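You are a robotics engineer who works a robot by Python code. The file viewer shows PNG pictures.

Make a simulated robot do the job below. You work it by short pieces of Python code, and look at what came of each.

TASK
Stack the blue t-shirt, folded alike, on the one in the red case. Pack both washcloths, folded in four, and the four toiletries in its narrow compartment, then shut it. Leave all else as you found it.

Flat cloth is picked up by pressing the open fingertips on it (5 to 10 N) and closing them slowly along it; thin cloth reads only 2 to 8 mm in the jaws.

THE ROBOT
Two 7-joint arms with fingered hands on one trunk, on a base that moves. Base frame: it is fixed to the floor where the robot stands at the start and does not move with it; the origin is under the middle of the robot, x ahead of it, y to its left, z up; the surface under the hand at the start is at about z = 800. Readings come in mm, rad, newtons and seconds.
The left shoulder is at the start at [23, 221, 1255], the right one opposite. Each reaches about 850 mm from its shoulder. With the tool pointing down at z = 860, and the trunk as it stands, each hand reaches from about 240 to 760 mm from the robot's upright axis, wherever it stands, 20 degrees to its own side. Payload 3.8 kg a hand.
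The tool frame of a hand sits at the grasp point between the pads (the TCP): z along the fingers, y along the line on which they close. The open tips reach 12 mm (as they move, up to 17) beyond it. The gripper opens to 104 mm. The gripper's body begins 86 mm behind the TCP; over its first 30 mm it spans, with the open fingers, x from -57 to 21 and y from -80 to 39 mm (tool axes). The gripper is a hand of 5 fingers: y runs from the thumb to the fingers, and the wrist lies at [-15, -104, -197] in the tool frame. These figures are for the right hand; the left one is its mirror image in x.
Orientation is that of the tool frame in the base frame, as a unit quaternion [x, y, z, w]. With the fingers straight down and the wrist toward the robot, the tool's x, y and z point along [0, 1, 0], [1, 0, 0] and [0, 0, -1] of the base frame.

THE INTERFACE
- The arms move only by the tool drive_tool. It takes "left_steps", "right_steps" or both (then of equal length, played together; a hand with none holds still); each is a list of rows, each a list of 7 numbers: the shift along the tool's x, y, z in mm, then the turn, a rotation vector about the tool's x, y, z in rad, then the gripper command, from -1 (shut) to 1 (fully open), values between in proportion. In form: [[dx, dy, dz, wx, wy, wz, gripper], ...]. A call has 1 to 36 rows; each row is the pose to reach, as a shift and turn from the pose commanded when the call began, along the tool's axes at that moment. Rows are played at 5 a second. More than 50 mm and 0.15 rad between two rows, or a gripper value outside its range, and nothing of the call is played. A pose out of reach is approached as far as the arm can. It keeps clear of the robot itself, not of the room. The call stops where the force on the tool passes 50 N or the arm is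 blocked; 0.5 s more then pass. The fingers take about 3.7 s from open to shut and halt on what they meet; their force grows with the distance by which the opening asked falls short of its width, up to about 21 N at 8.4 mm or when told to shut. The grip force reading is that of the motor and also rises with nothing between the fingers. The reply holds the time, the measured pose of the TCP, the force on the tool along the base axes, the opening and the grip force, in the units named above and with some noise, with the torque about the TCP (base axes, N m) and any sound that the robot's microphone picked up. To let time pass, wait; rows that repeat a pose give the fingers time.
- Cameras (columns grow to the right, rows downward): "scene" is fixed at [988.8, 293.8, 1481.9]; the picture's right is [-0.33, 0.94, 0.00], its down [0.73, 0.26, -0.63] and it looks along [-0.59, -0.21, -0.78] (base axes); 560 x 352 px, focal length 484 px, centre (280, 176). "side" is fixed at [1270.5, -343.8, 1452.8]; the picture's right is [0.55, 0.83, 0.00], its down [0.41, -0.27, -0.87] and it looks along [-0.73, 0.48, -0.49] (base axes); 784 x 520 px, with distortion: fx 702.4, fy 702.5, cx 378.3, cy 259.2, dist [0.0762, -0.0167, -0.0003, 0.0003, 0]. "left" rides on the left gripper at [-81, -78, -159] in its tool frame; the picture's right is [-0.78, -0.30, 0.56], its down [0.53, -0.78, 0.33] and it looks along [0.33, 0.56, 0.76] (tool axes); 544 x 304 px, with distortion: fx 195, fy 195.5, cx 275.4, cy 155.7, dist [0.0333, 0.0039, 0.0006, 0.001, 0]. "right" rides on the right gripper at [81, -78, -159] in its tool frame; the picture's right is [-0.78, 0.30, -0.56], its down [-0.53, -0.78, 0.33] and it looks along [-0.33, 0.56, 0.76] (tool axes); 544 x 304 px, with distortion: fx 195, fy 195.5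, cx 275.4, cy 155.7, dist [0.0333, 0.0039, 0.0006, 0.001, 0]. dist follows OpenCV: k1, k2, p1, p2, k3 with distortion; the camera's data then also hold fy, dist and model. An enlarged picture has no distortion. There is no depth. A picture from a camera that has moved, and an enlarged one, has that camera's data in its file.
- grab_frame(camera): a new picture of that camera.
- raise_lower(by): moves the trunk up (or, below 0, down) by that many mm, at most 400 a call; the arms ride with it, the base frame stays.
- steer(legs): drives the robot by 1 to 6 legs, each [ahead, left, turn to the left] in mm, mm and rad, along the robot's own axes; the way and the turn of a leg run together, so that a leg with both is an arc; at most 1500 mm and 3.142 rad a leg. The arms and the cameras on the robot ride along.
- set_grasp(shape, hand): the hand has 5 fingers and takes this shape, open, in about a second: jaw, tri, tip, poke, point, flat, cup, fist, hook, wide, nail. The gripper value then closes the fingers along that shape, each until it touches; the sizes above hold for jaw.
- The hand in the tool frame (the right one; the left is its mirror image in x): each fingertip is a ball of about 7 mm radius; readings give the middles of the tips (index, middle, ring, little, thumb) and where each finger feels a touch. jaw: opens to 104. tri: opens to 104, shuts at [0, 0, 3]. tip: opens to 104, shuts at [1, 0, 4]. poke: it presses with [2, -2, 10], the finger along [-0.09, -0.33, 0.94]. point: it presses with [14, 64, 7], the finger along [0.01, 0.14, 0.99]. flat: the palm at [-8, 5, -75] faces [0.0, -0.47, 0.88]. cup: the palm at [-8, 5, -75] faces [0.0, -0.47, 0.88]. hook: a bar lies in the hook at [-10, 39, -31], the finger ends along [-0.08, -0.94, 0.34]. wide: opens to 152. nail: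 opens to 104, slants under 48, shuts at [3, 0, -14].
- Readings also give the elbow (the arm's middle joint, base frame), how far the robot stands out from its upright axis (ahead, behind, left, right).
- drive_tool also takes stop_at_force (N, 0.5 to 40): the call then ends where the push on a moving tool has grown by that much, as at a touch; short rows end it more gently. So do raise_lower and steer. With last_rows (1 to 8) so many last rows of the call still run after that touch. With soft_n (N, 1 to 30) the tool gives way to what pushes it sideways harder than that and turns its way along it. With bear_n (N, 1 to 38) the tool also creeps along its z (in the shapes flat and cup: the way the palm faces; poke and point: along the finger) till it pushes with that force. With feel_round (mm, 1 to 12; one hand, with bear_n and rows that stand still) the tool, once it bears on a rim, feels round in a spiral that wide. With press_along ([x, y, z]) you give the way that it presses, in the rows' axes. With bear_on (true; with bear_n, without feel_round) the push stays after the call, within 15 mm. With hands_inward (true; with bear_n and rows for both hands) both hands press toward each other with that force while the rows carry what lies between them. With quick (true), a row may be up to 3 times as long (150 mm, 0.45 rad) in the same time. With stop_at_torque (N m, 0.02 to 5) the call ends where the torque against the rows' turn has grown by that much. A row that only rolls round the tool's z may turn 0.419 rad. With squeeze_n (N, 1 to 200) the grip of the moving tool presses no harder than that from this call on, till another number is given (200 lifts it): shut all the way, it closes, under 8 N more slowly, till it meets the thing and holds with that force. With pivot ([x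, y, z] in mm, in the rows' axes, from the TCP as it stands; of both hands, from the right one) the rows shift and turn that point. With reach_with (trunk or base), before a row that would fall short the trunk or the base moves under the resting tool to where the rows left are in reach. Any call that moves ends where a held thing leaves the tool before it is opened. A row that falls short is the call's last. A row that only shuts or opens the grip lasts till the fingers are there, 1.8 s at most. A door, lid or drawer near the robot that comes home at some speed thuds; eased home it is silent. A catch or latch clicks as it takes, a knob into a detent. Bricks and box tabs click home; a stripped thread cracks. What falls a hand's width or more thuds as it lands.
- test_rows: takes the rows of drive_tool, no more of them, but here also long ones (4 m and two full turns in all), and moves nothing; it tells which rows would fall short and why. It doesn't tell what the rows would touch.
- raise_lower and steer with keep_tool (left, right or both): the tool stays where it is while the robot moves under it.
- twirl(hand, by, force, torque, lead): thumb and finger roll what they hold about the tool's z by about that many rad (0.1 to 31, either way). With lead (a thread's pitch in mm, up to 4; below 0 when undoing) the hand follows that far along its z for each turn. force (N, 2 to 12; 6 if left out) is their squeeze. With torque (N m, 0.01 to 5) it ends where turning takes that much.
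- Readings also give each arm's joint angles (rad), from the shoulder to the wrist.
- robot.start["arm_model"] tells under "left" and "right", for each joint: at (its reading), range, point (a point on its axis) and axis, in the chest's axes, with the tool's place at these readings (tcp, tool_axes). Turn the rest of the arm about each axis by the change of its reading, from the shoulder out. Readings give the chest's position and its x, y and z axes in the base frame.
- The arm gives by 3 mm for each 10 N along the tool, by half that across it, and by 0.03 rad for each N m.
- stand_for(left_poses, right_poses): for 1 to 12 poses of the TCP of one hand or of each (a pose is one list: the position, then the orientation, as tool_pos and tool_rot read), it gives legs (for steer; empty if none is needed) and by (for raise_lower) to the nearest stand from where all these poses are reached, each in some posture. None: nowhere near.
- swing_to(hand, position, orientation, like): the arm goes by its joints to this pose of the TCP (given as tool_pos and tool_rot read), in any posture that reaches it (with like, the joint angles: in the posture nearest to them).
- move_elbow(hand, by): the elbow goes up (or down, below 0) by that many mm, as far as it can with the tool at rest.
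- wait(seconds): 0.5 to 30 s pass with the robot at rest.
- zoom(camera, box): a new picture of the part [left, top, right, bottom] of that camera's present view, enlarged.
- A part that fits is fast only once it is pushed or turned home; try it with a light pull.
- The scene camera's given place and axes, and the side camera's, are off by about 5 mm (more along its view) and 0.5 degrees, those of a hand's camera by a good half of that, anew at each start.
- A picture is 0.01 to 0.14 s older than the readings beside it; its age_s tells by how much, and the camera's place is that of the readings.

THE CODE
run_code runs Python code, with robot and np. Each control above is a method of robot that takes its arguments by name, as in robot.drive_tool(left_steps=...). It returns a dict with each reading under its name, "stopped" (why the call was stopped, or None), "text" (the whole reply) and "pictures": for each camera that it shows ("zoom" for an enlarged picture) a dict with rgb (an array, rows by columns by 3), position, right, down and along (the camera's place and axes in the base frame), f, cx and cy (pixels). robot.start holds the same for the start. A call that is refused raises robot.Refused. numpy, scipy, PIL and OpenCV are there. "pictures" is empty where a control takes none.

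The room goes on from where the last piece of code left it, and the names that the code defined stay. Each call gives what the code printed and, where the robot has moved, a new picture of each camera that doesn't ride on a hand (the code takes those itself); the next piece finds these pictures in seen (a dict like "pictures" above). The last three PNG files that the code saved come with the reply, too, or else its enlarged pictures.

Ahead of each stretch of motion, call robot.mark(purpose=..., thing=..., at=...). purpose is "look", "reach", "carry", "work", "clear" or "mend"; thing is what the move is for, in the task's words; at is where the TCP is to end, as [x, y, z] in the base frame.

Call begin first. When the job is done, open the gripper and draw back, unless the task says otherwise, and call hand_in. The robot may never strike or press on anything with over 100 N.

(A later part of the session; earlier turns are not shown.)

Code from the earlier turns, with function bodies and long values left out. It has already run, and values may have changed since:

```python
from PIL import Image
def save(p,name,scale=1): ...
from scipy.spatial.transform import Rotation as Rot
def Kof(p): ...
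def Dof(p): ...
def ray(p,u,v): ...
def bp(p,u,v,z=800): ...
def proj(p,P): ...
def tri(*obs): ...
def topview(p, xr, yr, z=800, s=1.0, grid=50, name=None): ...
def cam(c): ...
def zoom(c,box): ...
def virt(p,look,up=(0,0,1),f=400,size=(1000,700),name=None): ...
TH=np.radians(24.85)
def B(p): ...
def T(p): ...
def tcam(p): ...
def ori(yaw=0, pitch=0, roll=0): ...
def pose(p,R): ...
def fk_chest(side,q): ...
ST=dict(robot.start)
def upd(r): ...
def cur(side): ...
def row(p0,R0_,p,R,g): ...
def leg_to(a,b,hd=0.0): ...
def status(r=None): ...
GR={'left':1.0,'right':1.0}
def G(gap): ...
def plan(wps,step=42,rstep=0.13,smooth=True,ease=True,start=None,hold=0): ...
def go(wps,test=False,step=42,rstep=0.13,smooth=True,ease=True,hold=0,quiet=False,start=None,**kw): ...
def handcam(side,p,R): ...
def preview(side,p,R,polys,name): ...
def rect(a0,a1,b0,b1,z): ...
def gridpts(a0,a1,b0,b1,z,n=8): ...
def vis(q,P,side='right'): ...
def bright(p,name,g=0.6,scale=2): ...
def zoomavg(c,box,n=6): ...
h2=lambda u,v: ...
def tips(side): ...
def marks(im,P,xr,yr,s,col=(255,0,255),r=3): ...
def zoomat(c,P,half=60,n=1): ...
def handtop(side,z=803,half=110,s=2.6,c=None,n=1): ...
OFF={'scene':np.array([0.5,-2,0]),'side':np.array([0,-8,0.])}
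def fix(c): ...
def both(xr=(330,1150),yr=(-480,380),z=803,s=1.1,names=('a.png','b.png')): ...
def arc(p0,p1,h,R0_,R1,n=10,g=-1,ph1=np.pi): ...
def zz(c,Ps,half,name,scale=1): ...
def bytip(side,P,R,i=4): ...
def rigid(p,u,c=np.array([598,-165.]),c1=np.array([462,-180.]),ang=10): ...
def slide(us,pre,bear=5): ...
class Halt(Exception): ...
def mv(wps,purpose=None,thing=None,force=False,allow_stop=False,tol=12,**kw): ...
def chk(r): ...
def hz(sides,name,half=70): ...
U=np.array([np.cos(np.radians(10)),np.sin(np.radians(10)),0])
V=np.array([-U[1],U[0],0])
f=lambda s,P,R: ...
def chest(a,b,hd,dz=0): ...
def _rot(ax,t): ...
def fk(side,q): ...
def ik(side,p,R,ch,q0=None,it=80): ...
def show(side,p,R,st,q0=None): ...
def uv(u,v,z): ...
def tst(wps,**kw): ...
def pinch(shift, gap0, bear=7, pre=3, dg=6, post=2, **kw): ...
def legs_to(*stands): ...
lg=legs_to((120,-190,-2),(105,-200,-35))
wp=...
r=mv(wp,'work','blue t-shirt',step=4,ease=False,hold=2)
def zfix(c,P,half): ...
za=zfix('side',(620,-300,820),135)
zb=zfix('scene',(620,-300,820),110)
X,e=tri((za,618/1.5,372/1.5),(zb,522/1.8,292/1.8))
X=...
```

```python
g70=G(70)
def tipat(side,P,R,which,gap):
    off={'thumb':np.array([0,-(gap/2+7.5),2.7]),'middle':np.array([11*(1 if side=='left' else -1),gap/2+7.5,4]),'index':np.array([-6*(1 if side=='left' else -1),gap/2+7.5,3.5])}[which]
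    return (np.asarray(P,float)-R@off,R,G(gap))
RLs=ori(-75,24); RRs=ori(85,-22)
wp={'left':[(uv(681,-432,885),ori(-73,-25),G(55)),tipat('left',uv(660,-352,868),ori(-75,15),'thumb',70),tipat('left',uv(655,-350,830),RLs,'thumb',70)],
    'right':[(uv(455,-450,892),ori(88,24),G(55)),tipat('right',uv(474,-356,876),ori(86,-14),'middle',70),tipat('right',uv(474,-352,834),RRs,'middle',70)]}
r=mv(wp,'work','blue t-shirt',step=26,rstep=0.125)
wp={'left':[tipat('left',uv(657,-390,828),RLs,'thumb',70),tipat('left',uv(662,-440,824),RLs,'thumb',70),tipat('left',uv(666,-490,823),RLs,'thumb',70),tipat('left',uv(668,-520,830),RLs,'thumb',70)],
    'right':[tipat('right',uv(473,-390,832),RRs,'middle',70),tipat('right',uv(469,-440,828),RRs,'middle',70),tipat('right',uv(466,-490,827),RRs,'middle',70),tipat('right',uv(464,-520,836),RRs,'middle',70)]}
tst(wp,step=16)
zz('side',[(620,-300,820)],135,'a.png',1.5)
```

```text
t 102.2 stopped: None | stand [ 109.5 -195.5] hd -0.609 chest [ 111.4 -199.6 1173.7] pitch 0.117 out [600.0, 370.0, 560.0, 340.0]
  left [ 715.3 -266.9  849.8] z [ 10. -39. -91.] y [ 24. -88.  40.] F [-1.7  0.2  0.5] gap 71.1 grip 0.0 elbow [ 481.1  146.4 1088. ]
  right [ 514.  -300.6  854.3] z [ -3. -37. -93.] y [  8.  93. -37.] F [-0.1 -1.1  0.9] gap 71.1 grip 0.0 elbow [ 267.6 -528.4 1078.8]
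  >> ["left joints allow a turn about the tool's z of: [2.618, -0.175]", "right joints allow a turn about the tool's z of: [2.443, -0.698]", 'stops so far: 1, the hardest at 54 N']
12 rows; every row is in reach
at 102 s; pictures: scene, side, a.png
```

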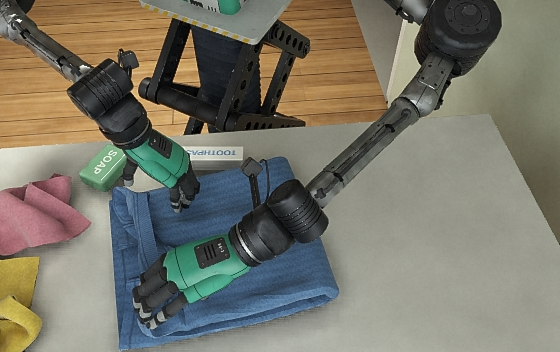

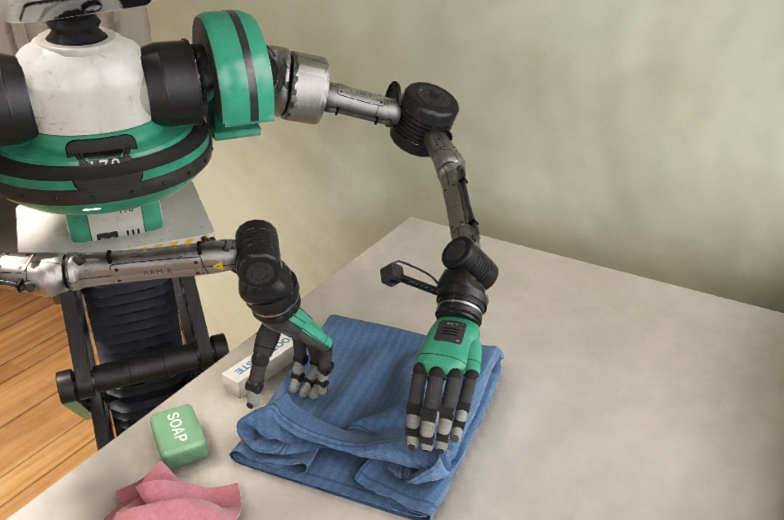

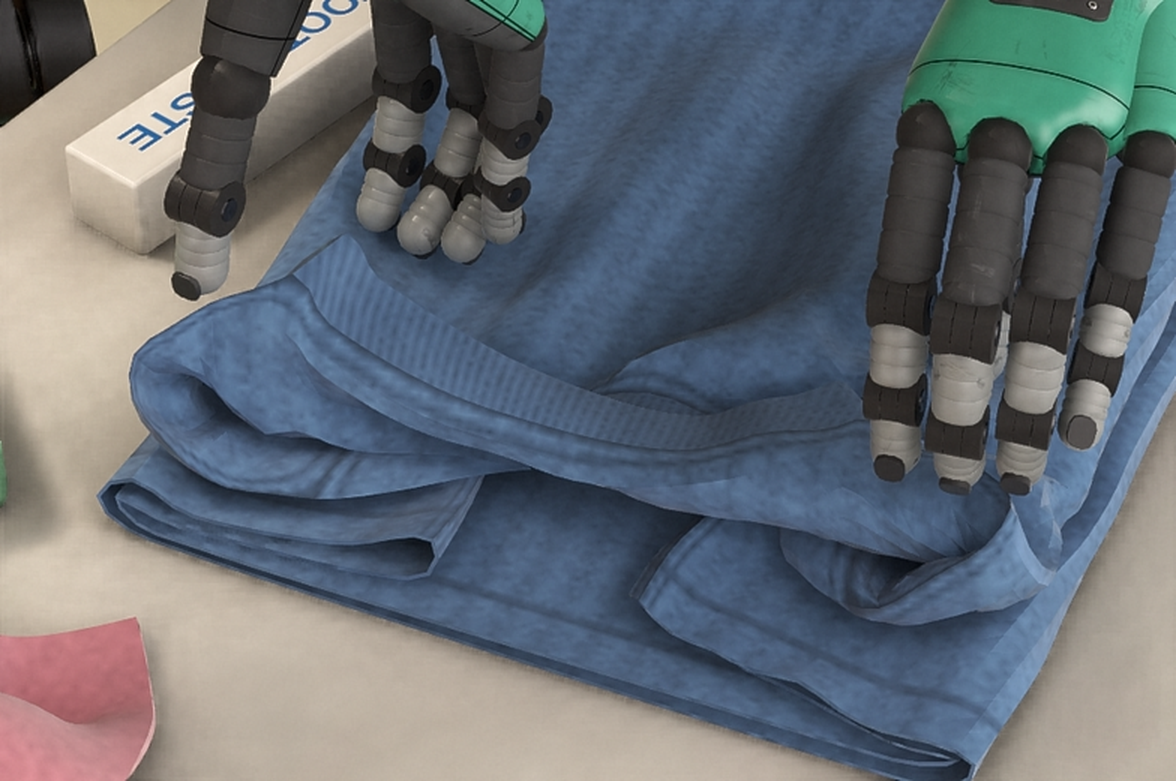

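```python
wp['right'][-1]=tipat('right',uv(464,-512,838),RRs,'middle',70)
r=mv(wp,'work','blue t-shirt',step=16)
zz('side',[(620,-330,820)],135,'a.png',1.5); topview(fix('scene'),(400,850),(-480,20),z=818,s=2.2,name='b.png');
```

```text
t 105.1 stopped: None | stand [ 109.5 -195.5] hd -0.609 chest [ 111.5 -199.7 1173.7] pitch 0.118 out [730.0, 370.0, 480.0, 340.0]
  left [ 757.1 -432.7  850.6] z [ 10. -40. -91.] y [ 23. -88.  41.] F [-1.6  0.4  0.5] gap 70.5 grip 0.2 elbow [ 531.9    1.6 1044. ]
  right [ 530.9 -461.1  857.3] z [ -4. -37. -93.] y [  8.  92. -37.] F [ 0.3 -1.3  0.8] gap 71.4 grip 0.1 elbow [ 231.6 -587.7 1086.9]
  >> ["left joints allow a turn about the tool's z of: [0.873, 0.0]", "right joints allow a turn about the tool's z of: [3.491, -0.873]", 'stops so far: 1, the hardest at 54 N']
at 105 s; pictures: scene, side, a.png, b.png
```

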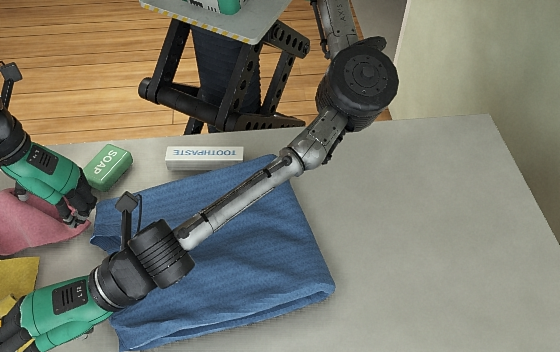

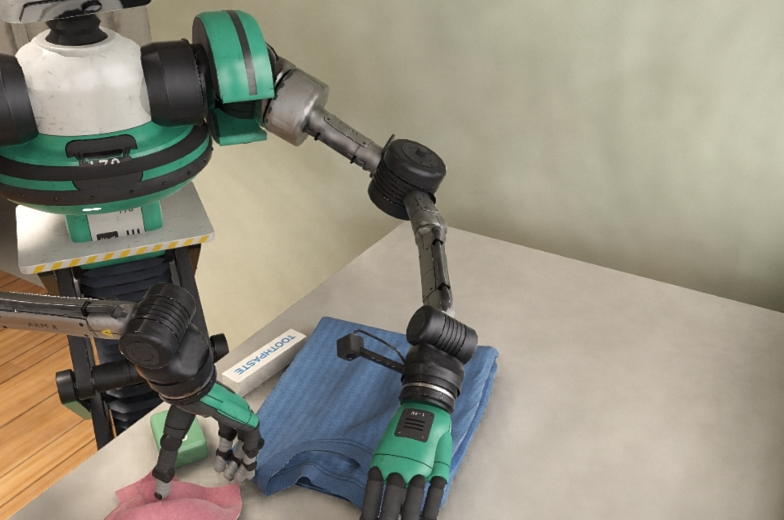

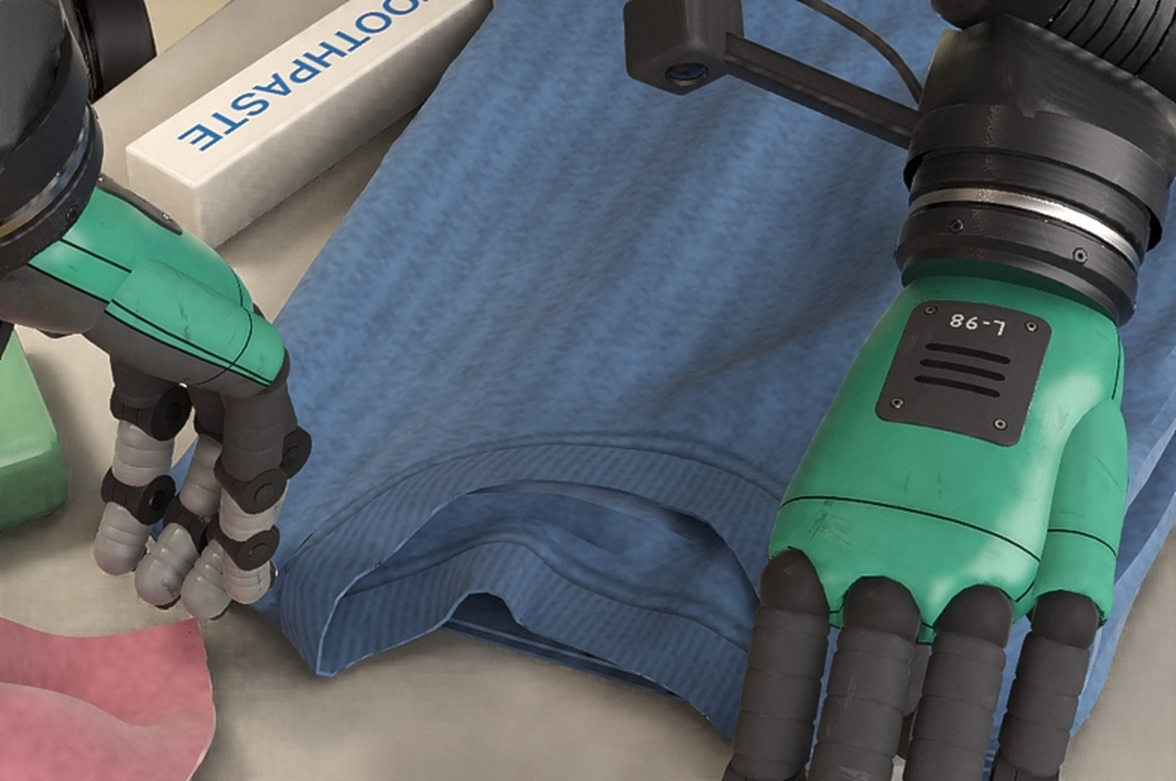

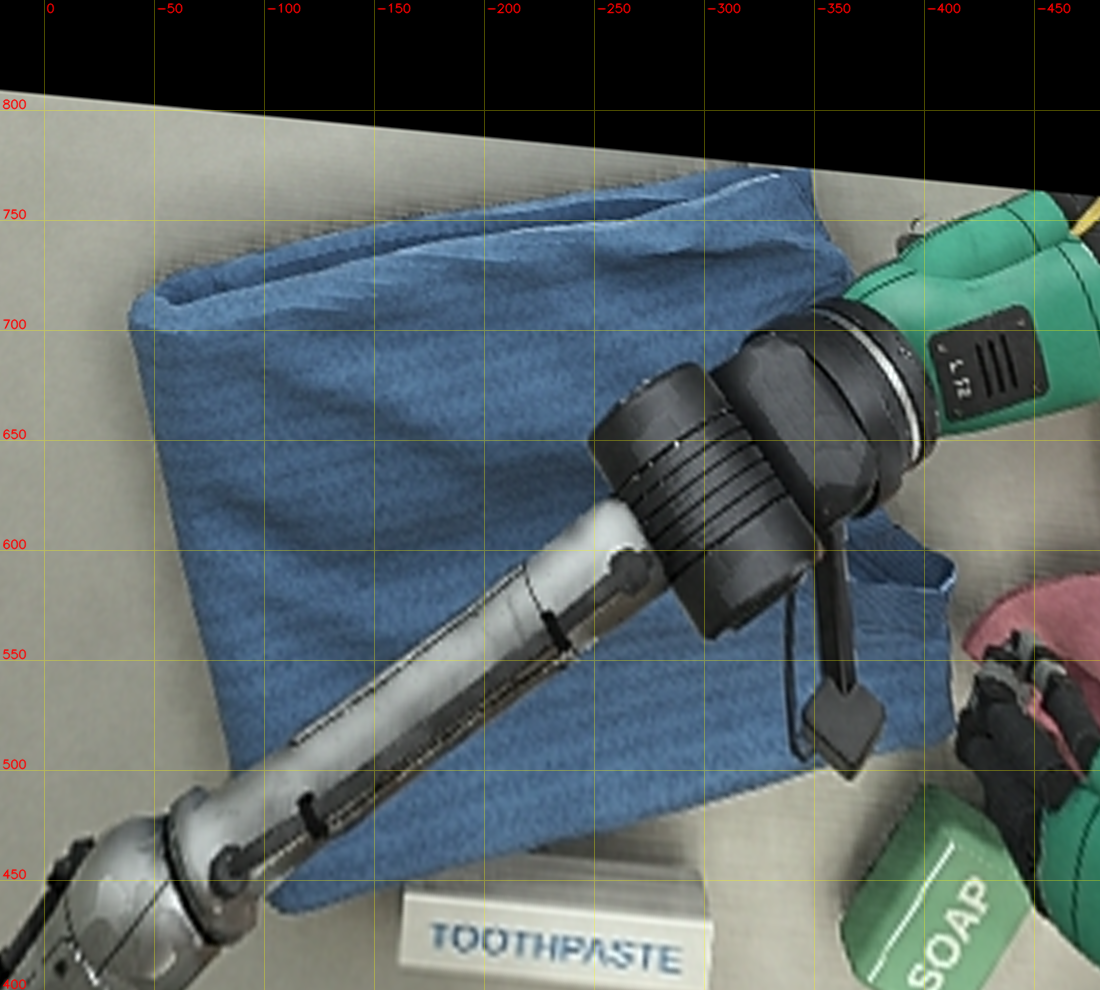

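```python
RLg=ori(-93,-7); RRg=ori(-65,-7)
wp={'left':[(uv(672,-520,880),ori(-80,14),G(64)),(uv(670,-480,880),ori(-88,2),G(62)),(uv(668,-459,858),RLg,G(60))],
    'right':[(uv(450,-520,895),ori(45,-12),G(70)),(uv(455,-490,895),ori(-15,-8),G(70)),(uv(460,-466,860),RRg,G(70))]}
r=mv(wp,'reach','blue t-shirt',step=40,rstep=0.14)
Image.fromarray(np.hstack([handtop('left',z=810,half=100,s=3),handtop('right',z=810,half=100,s=3)])).save('a.png')
zz('side',[(620,-350,820)],135,'b.png',1.5)
```

```text
t 109.5 stopped: None | stand [ 109.5 -195.4] hd -0.609 chest [ 111.4 -199.8 1173.6] pitch 0.118 out [670.0, 370.0, 480.0, 340.0]
  left [ 737.7 -337.   857.9] z [  1.  12. -99.] y [ -5. -99. -12.] F [-2.2  0.2  1.5] gap 60.2 grip 0.1 elbow [ 550.4   -1.4 1092.8]
  right [ 533.8 -378.9  859.3] z [ -5.  11. -99.] y [ 42. -90. -12.] F [-0.2  0.2 -0.5] gap 71.4 grip 0.1 elbow [ 246.1 -537.  1043.1]
  >> ["left joints allow a turn about the tool's z of: [0.698, -2.967]", "right joints allow a turn about the tool's z of: [1.222, -3.316]", 'stops so far: 1, the hardest at 54 N']
at 110 s; pictures: scene, side, a.png, b.png
```

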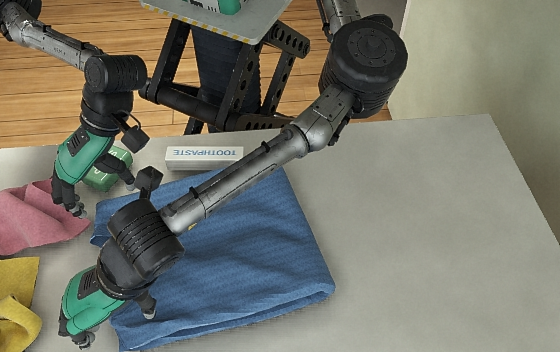

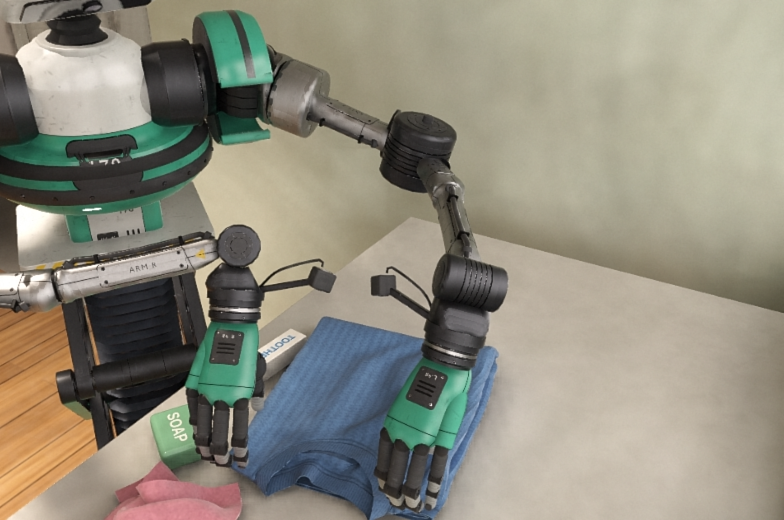

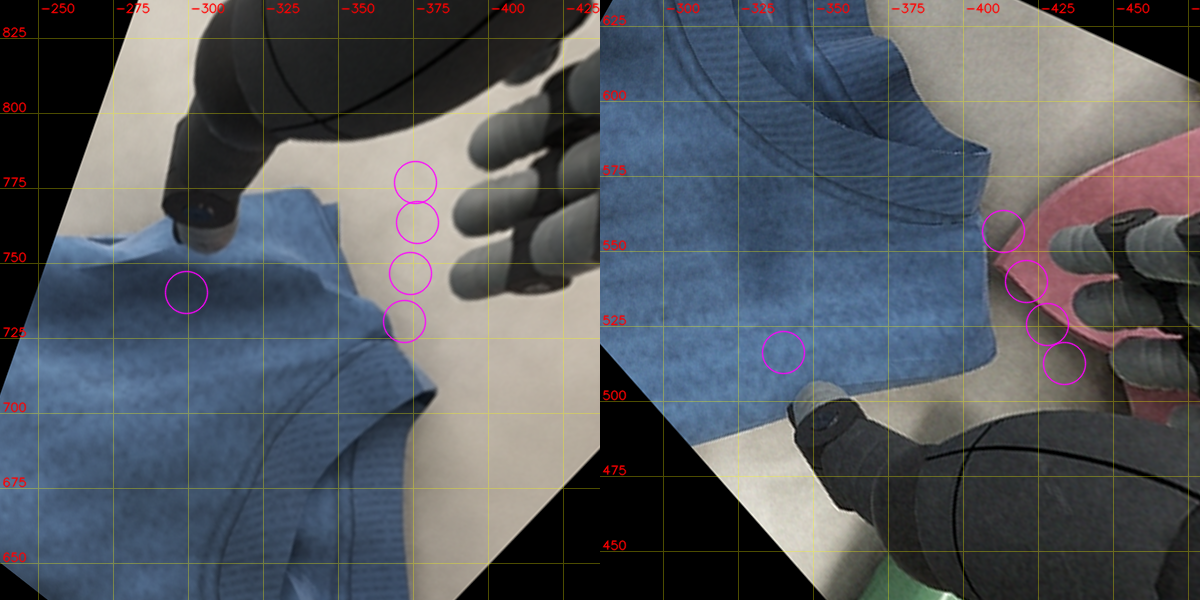

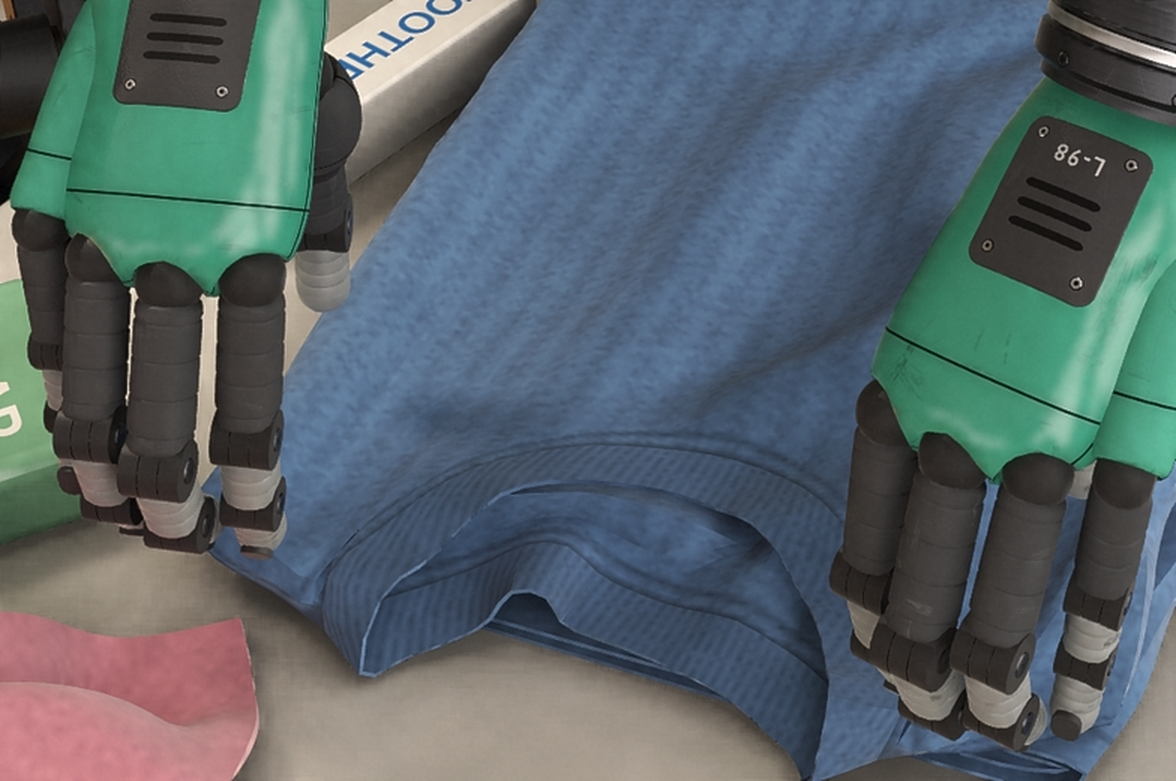

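```python
RLg=ori(-90,-7); RRg=ori(-76,-7)
wp={'left':[((740,-331,840),RLg,None),((740,-331,824),RLg,None)],'right':[((527,-373,846),RRg,None),((527,-373,829),RRg,None)]}
r=mv(wp,'reach','blue t-shirt',step=12,rstep=0.08)
print(tips('left'),tips('right'))
hz(['left','right'],'a.png',half=90); zz('side',[(620,-350,820)],135,'b.png',1.5)
```

```text
t 110.9 stopped: None | stand [ 109.5 -195.5] hd -0.609 chest [ 111.1 -199.6 1174.4] pitch 0.117 out [670.0, 370.0, 480.0, 340.0]
  left [ 740.1 -330.5  823.7] z [ -0.  12. -99.] y [ -0. -99. -12.] F [-1.5  0.5  1.6] gap 60.2 grip 0.0 elbow [ 546.6   -2.1 1080.9]
  right [ 527.3 -372.2  829. ] z [ -3.  11. -99.] y [ 24. -96. -12.] F [-0.1  0.4  0.1] gap 71.4 grip 0.1 elbow [ 255.9 -525.3 1049. ]
  >> ["left joints allow a turn about the tool's z of: [0.698, -2.793]", "right joints allow a turn about the tool's z of: [1.047, -3.665]", 'stops so far: 1, the hardest at 54 N']
[[ 734.4 -365.8  815.6]
 [ 750.6 -366.8  815.2]
 [ 767.7 -368.4  819. ]
 [ 781.1 -367.4  830.2]
 [ 741.  -292.5  825.2]] [[ 543.4 -410.3  820.3]
 [ 525.4 -414.9  820.2]
 [ 510.2 -419.1  823.9]
 [ 496.3 -421.9  836.6]
 [ 517.3 -330.7  830.9]]
at 111 s; pictures: scene, side, a.png, b.png
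```

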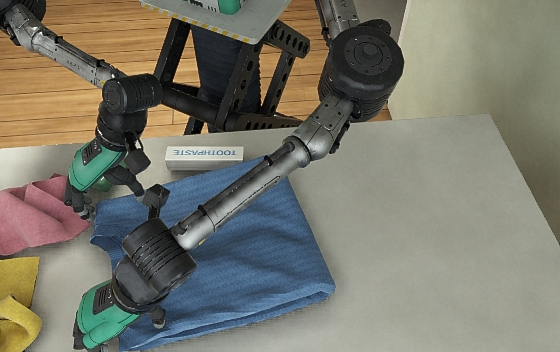

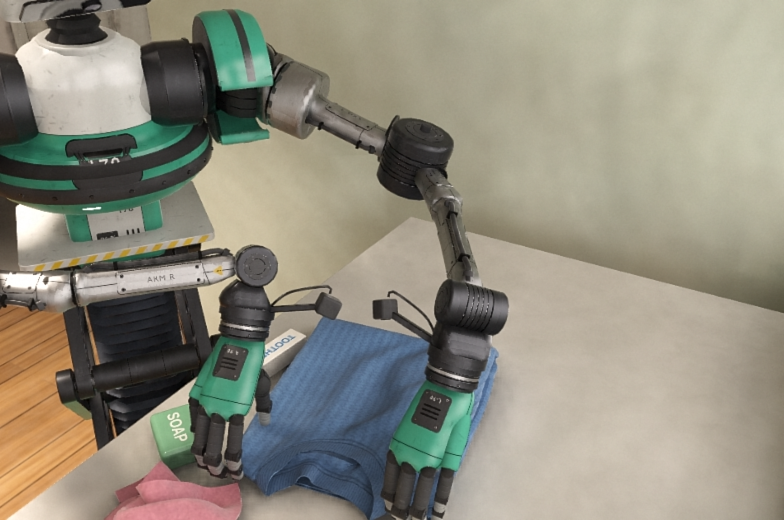

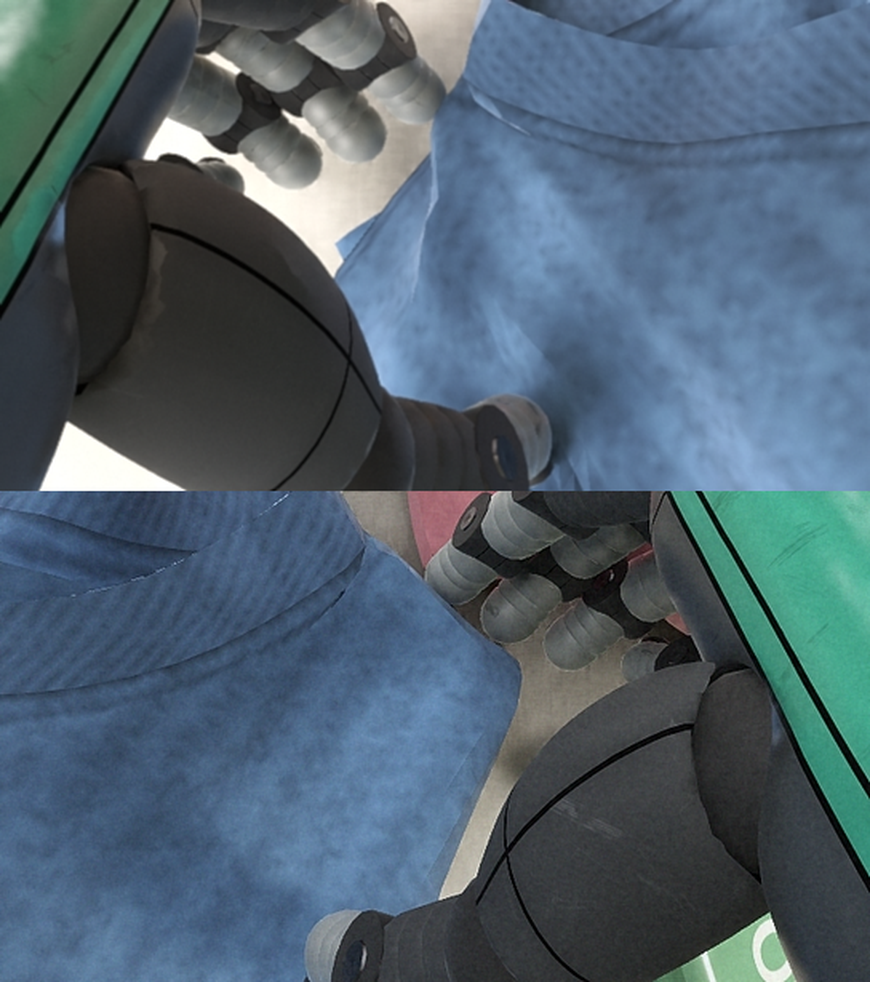

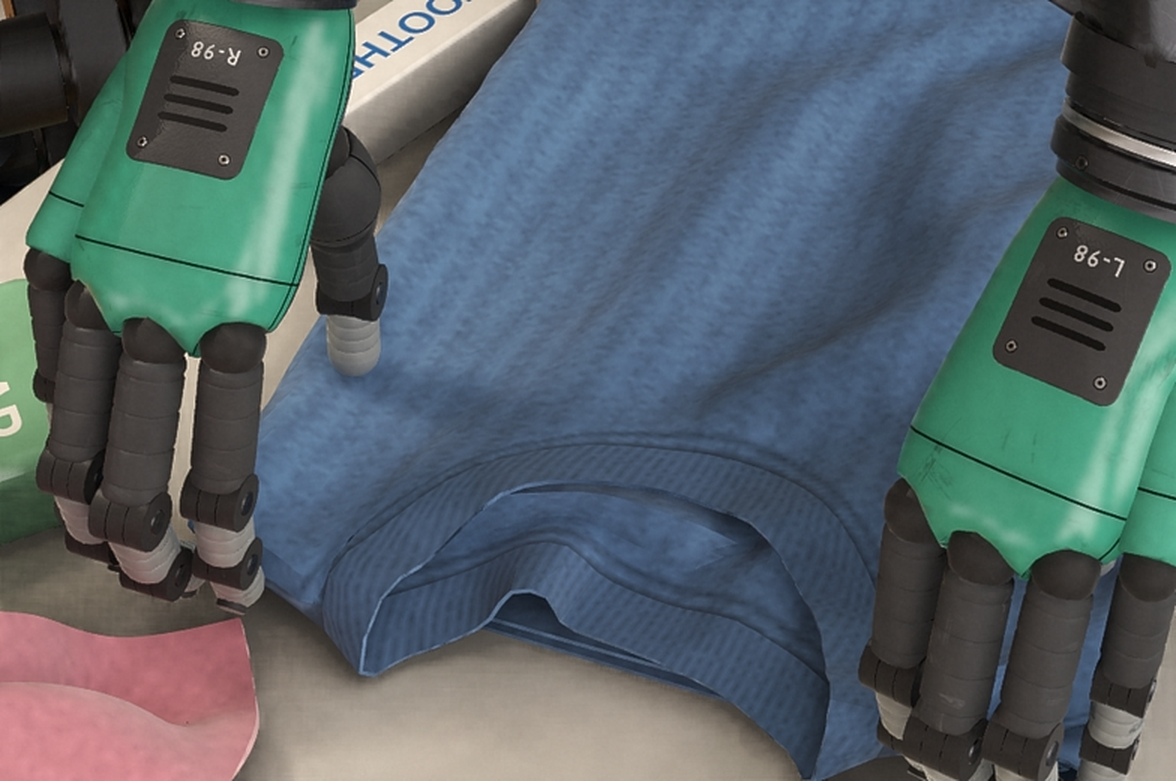

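```python
def pinch2(spec,bear=8,pre=5,n=10,post=2,**kw):
    # spec: side -> (gap0, shift along the level y (mm), change of pitch (deg))
    rows={}
    for s,(gap0,k,dp) in spec.items():
        p0,R0_=cur(s); yh=R0_[:,1].copy(); yh[2]=0; yh/=np.linalg.norm(yh); rr=[]
        gaps=[gap0]*pre+list(np.linspace(gap0,6,n+1)[1:])+[0]*post
        for g in gaps:
            u=min(1,(gap0-g)/(gap0-12)); rr.append(row(p0,R0_,p0+k*u*yh,R0_@Rot.from_euler('x',-dp*u,degrees=True).as_matrix(),G(g)))
        rows[s+'_steps']=rr
    r=upd(robot.drive_tool(**rows,bear_n=bear,**kw))
    for s in spec: GR[s]=-1.0
    status(); print('  >>',[l for l in r['text'].split('\n') if 'touch' in l or 'mean' in l or 'sound' in l or 'stopped' in l]); return r
robot.mark(purpose='work',thing='blue t-shirt',at=list(B((740,-311,816))))
r=pinch2({'left':(60,-18,-5),'right':(70,-23,-5)},bear=9)
print(ST['left_fingertips'],ST['right_fingertips'])
hz(['left','right'],'a.png',half=90); zz('side',[(620,-330,820)],135,'b.png',1.5)
```

```text
t 115.4 stopped: None | stand [ 109.5 -195.5] hd -0.609 chest [ 109.8 -199.3 1174.6] pitch 0.115 out [660.0, 370.0, 480.0, 340.0]
  left [ 739.  -312.6  812.8] z [  0.  20. -98.] y [ -0. -98. -20.] F [-3.  -0.9  7.8] gap 15.6 grip 20.8 elbow [ 546.2   -0.8 1081.1]
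  right [ 521.2 -348.1  817.6] z [ -4.  20. -98.] y [ 24. -95. -21.] F [0.7 0.6 8.1] gap 11.0 grip 20.8 elbow [ 252.1 -519.1 1036.9]
  >> ['left_mean force: [-2.35, -2.68, 8.64]', 'right_mean force: [0.23, 0.93, 8.02]']
[[-6.3, 16.3, 4.3], [11.1, 15.3, 2.4], [28.2, 11.3, 0.6], [41.6, 12.2, -13.2], [-1.1, -5.9, -0.1]] [[6.0, 11.8, 3.9], [-10.8, 10.8, 2.2], [-28.7, 6.1, -0.2], [-42.0, 8.8, -12.1], [1.1, -11.2, 0.2]]
at 115 s; pictures: scene, side, a.png, b.png
```

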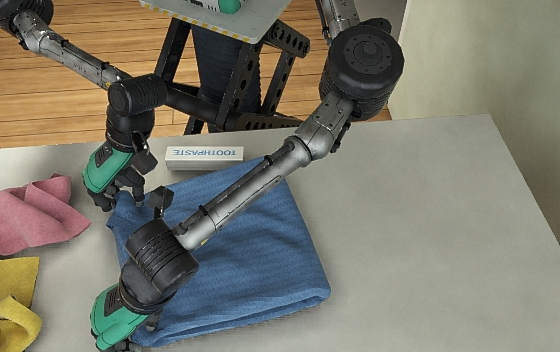

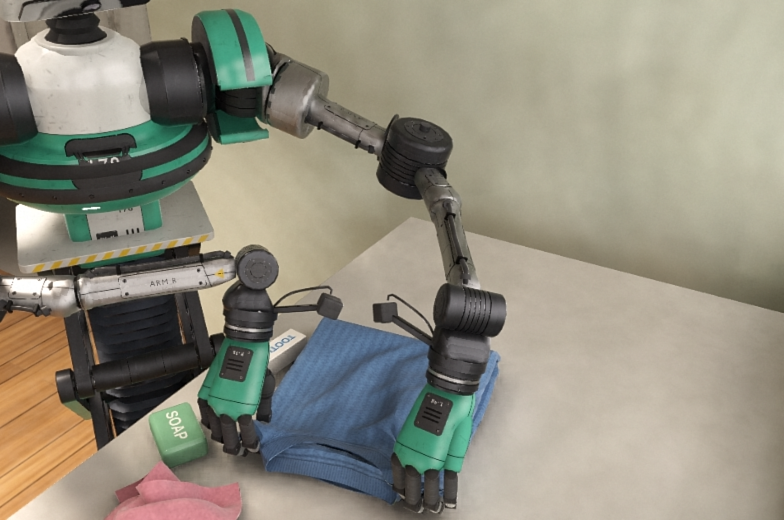

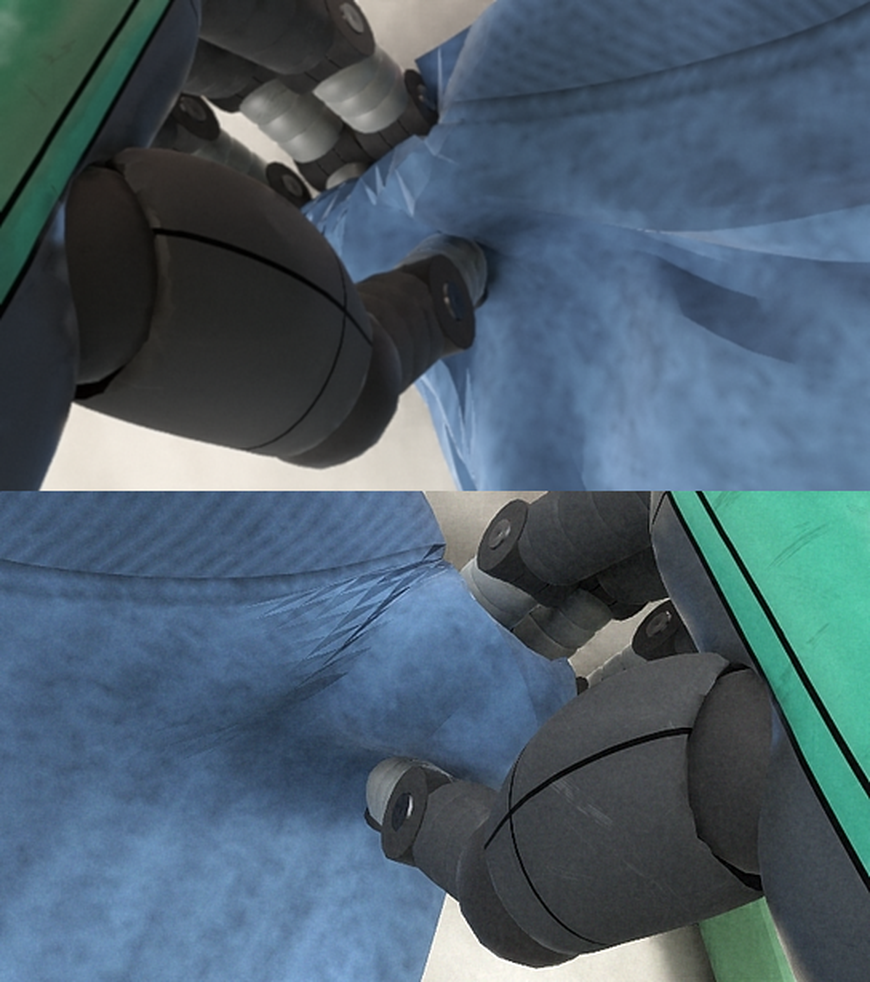

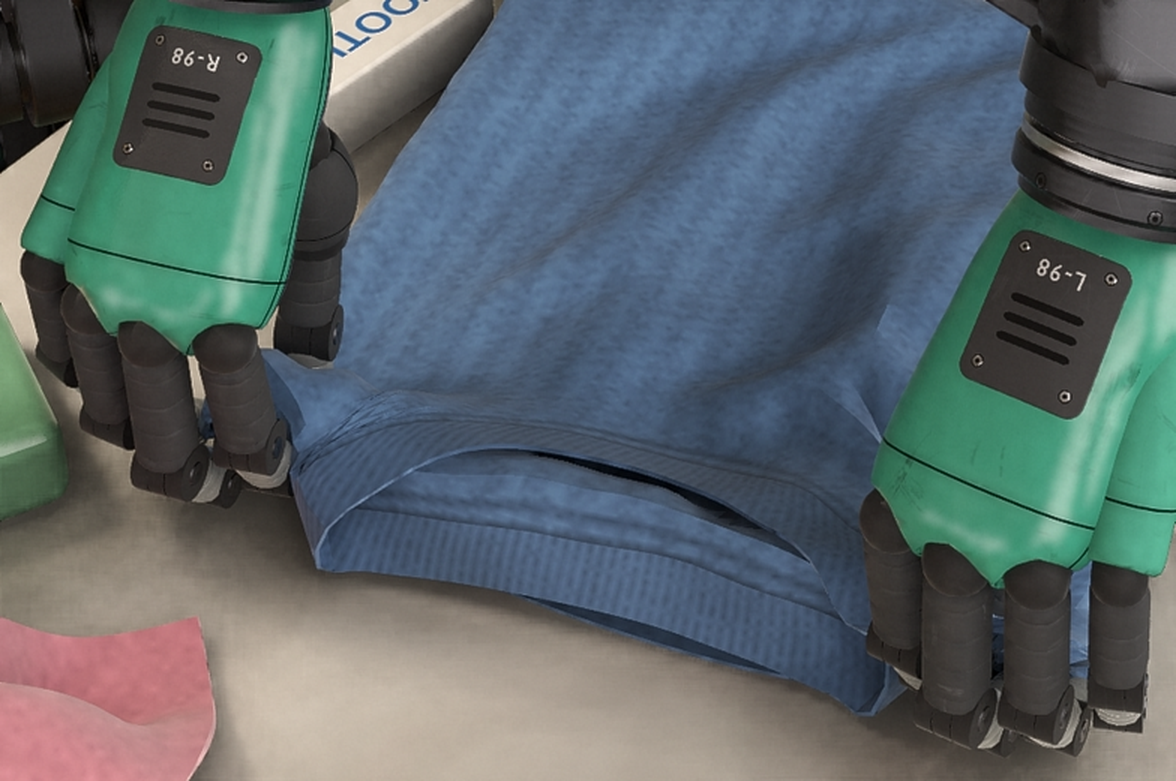

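```python
pL_,RL_=cur('left'); pR_,RR_=cur('right')
wp={'left':[(pL_+8*V+[0,0,30],None,-1),(pL_+28*V+[0,0,85],ori(-90,0),-1)],'right':[(pR_+8*V+[0,0,30],None,-1),(pR_+28*V+[0,0,85],ori(-76,0),-1)]}
r=mv(wp,'carry','blue t-shirt',step=14)
zz('side',[(620,-310,860)],135,'b.png',1.5)
```

```text
t 117.5 stopped: None | stand [ 109.5 -195.5] hd -0.609 chest [ 111.5 -199.7 1172.7] pitch 0.118 out [630.0, 370.0, 530.0, 340.0]
  left [ 735.7 -282.7  892.7] z [   0.    1. -100.] y [  -0. -100.   -1.] F [-2.3  0.3  0.7] gap 8.6 grip 20.8 elbow [ 534.9   67.5 1102. ]
  right [ 516.9 -320.4  897.6] z [  -1.   -0. -100.] y [ 24. -97.   0.] F [-0.   0.1 -0.5] gap 2.7 grip 21.0 elbow [ 290.8 -492.7 1108. ]
  >> ["left joints allow a turn about the tool's z of: [1.222, -3.665]", "right joints allow a turn about the tool's z of: [0.698, -4.014]", 'stops so far: 1, the hardest at 54 N']
at 118 s; pictures: scene, side, b.png
```

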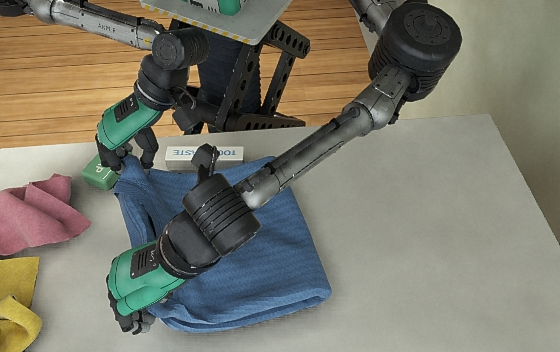

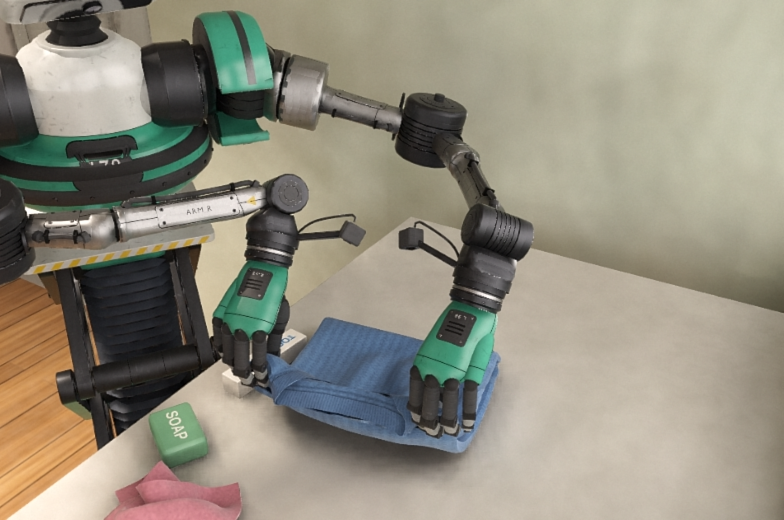

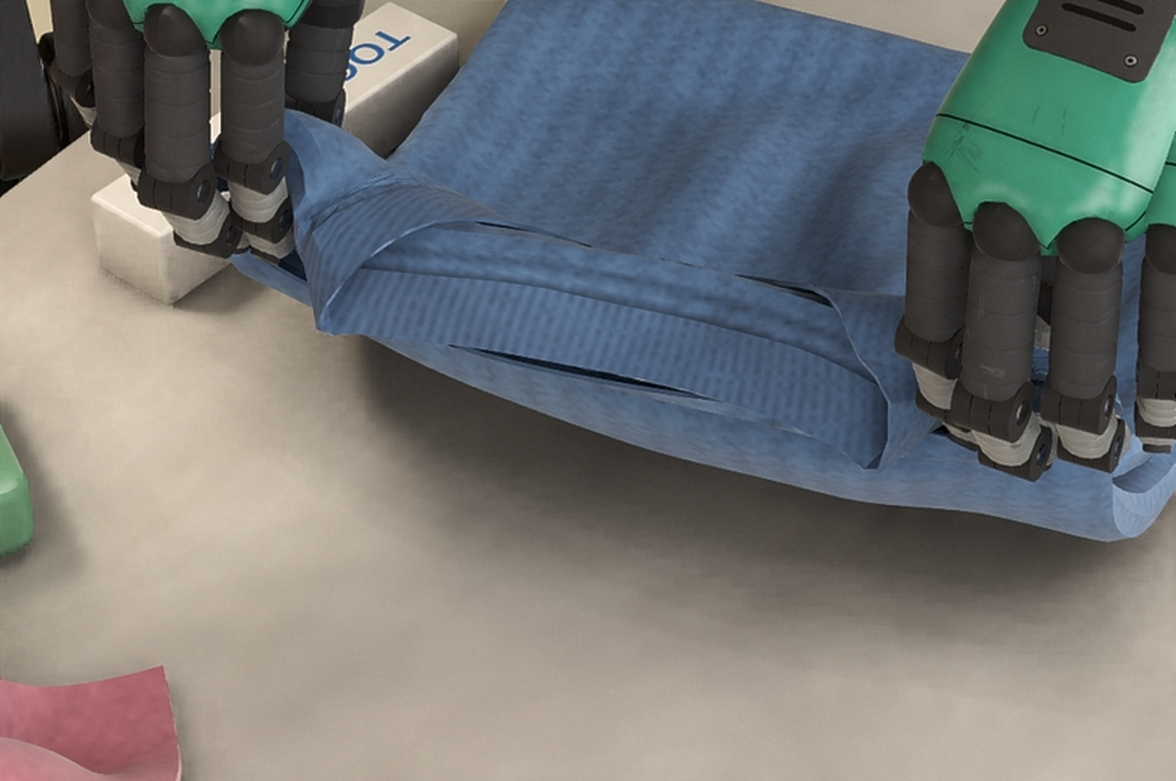

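```python
print(ST['left_fingertips'],ST['right_fingertips'])
zz('side',[cur('right')[0],cur('left')[0]],60,'a.png',1.2); zz('scene',[cur('right')[0],cur('left')[0]],47,'b.png',1.6); hz(['left','right'],'c.png',half=110)
```

```text
[[-6.7, 16.0, 5.2], [11.3, 13.2, 3.6], [27.9, 7.2, -0.3], [43.2, 8.8, -12.9], [-1.3, -6.8, 1.1]] [[1.2, 10.2, 5.2], [-11.5, 9.9, 5.3], [-28.1, 2.0, 0.4], [-43.4, 3.6, -11.9], [0.3, -9.7, 2.4]]
at 118 s; pictures: a.png, b.png, c.png
```

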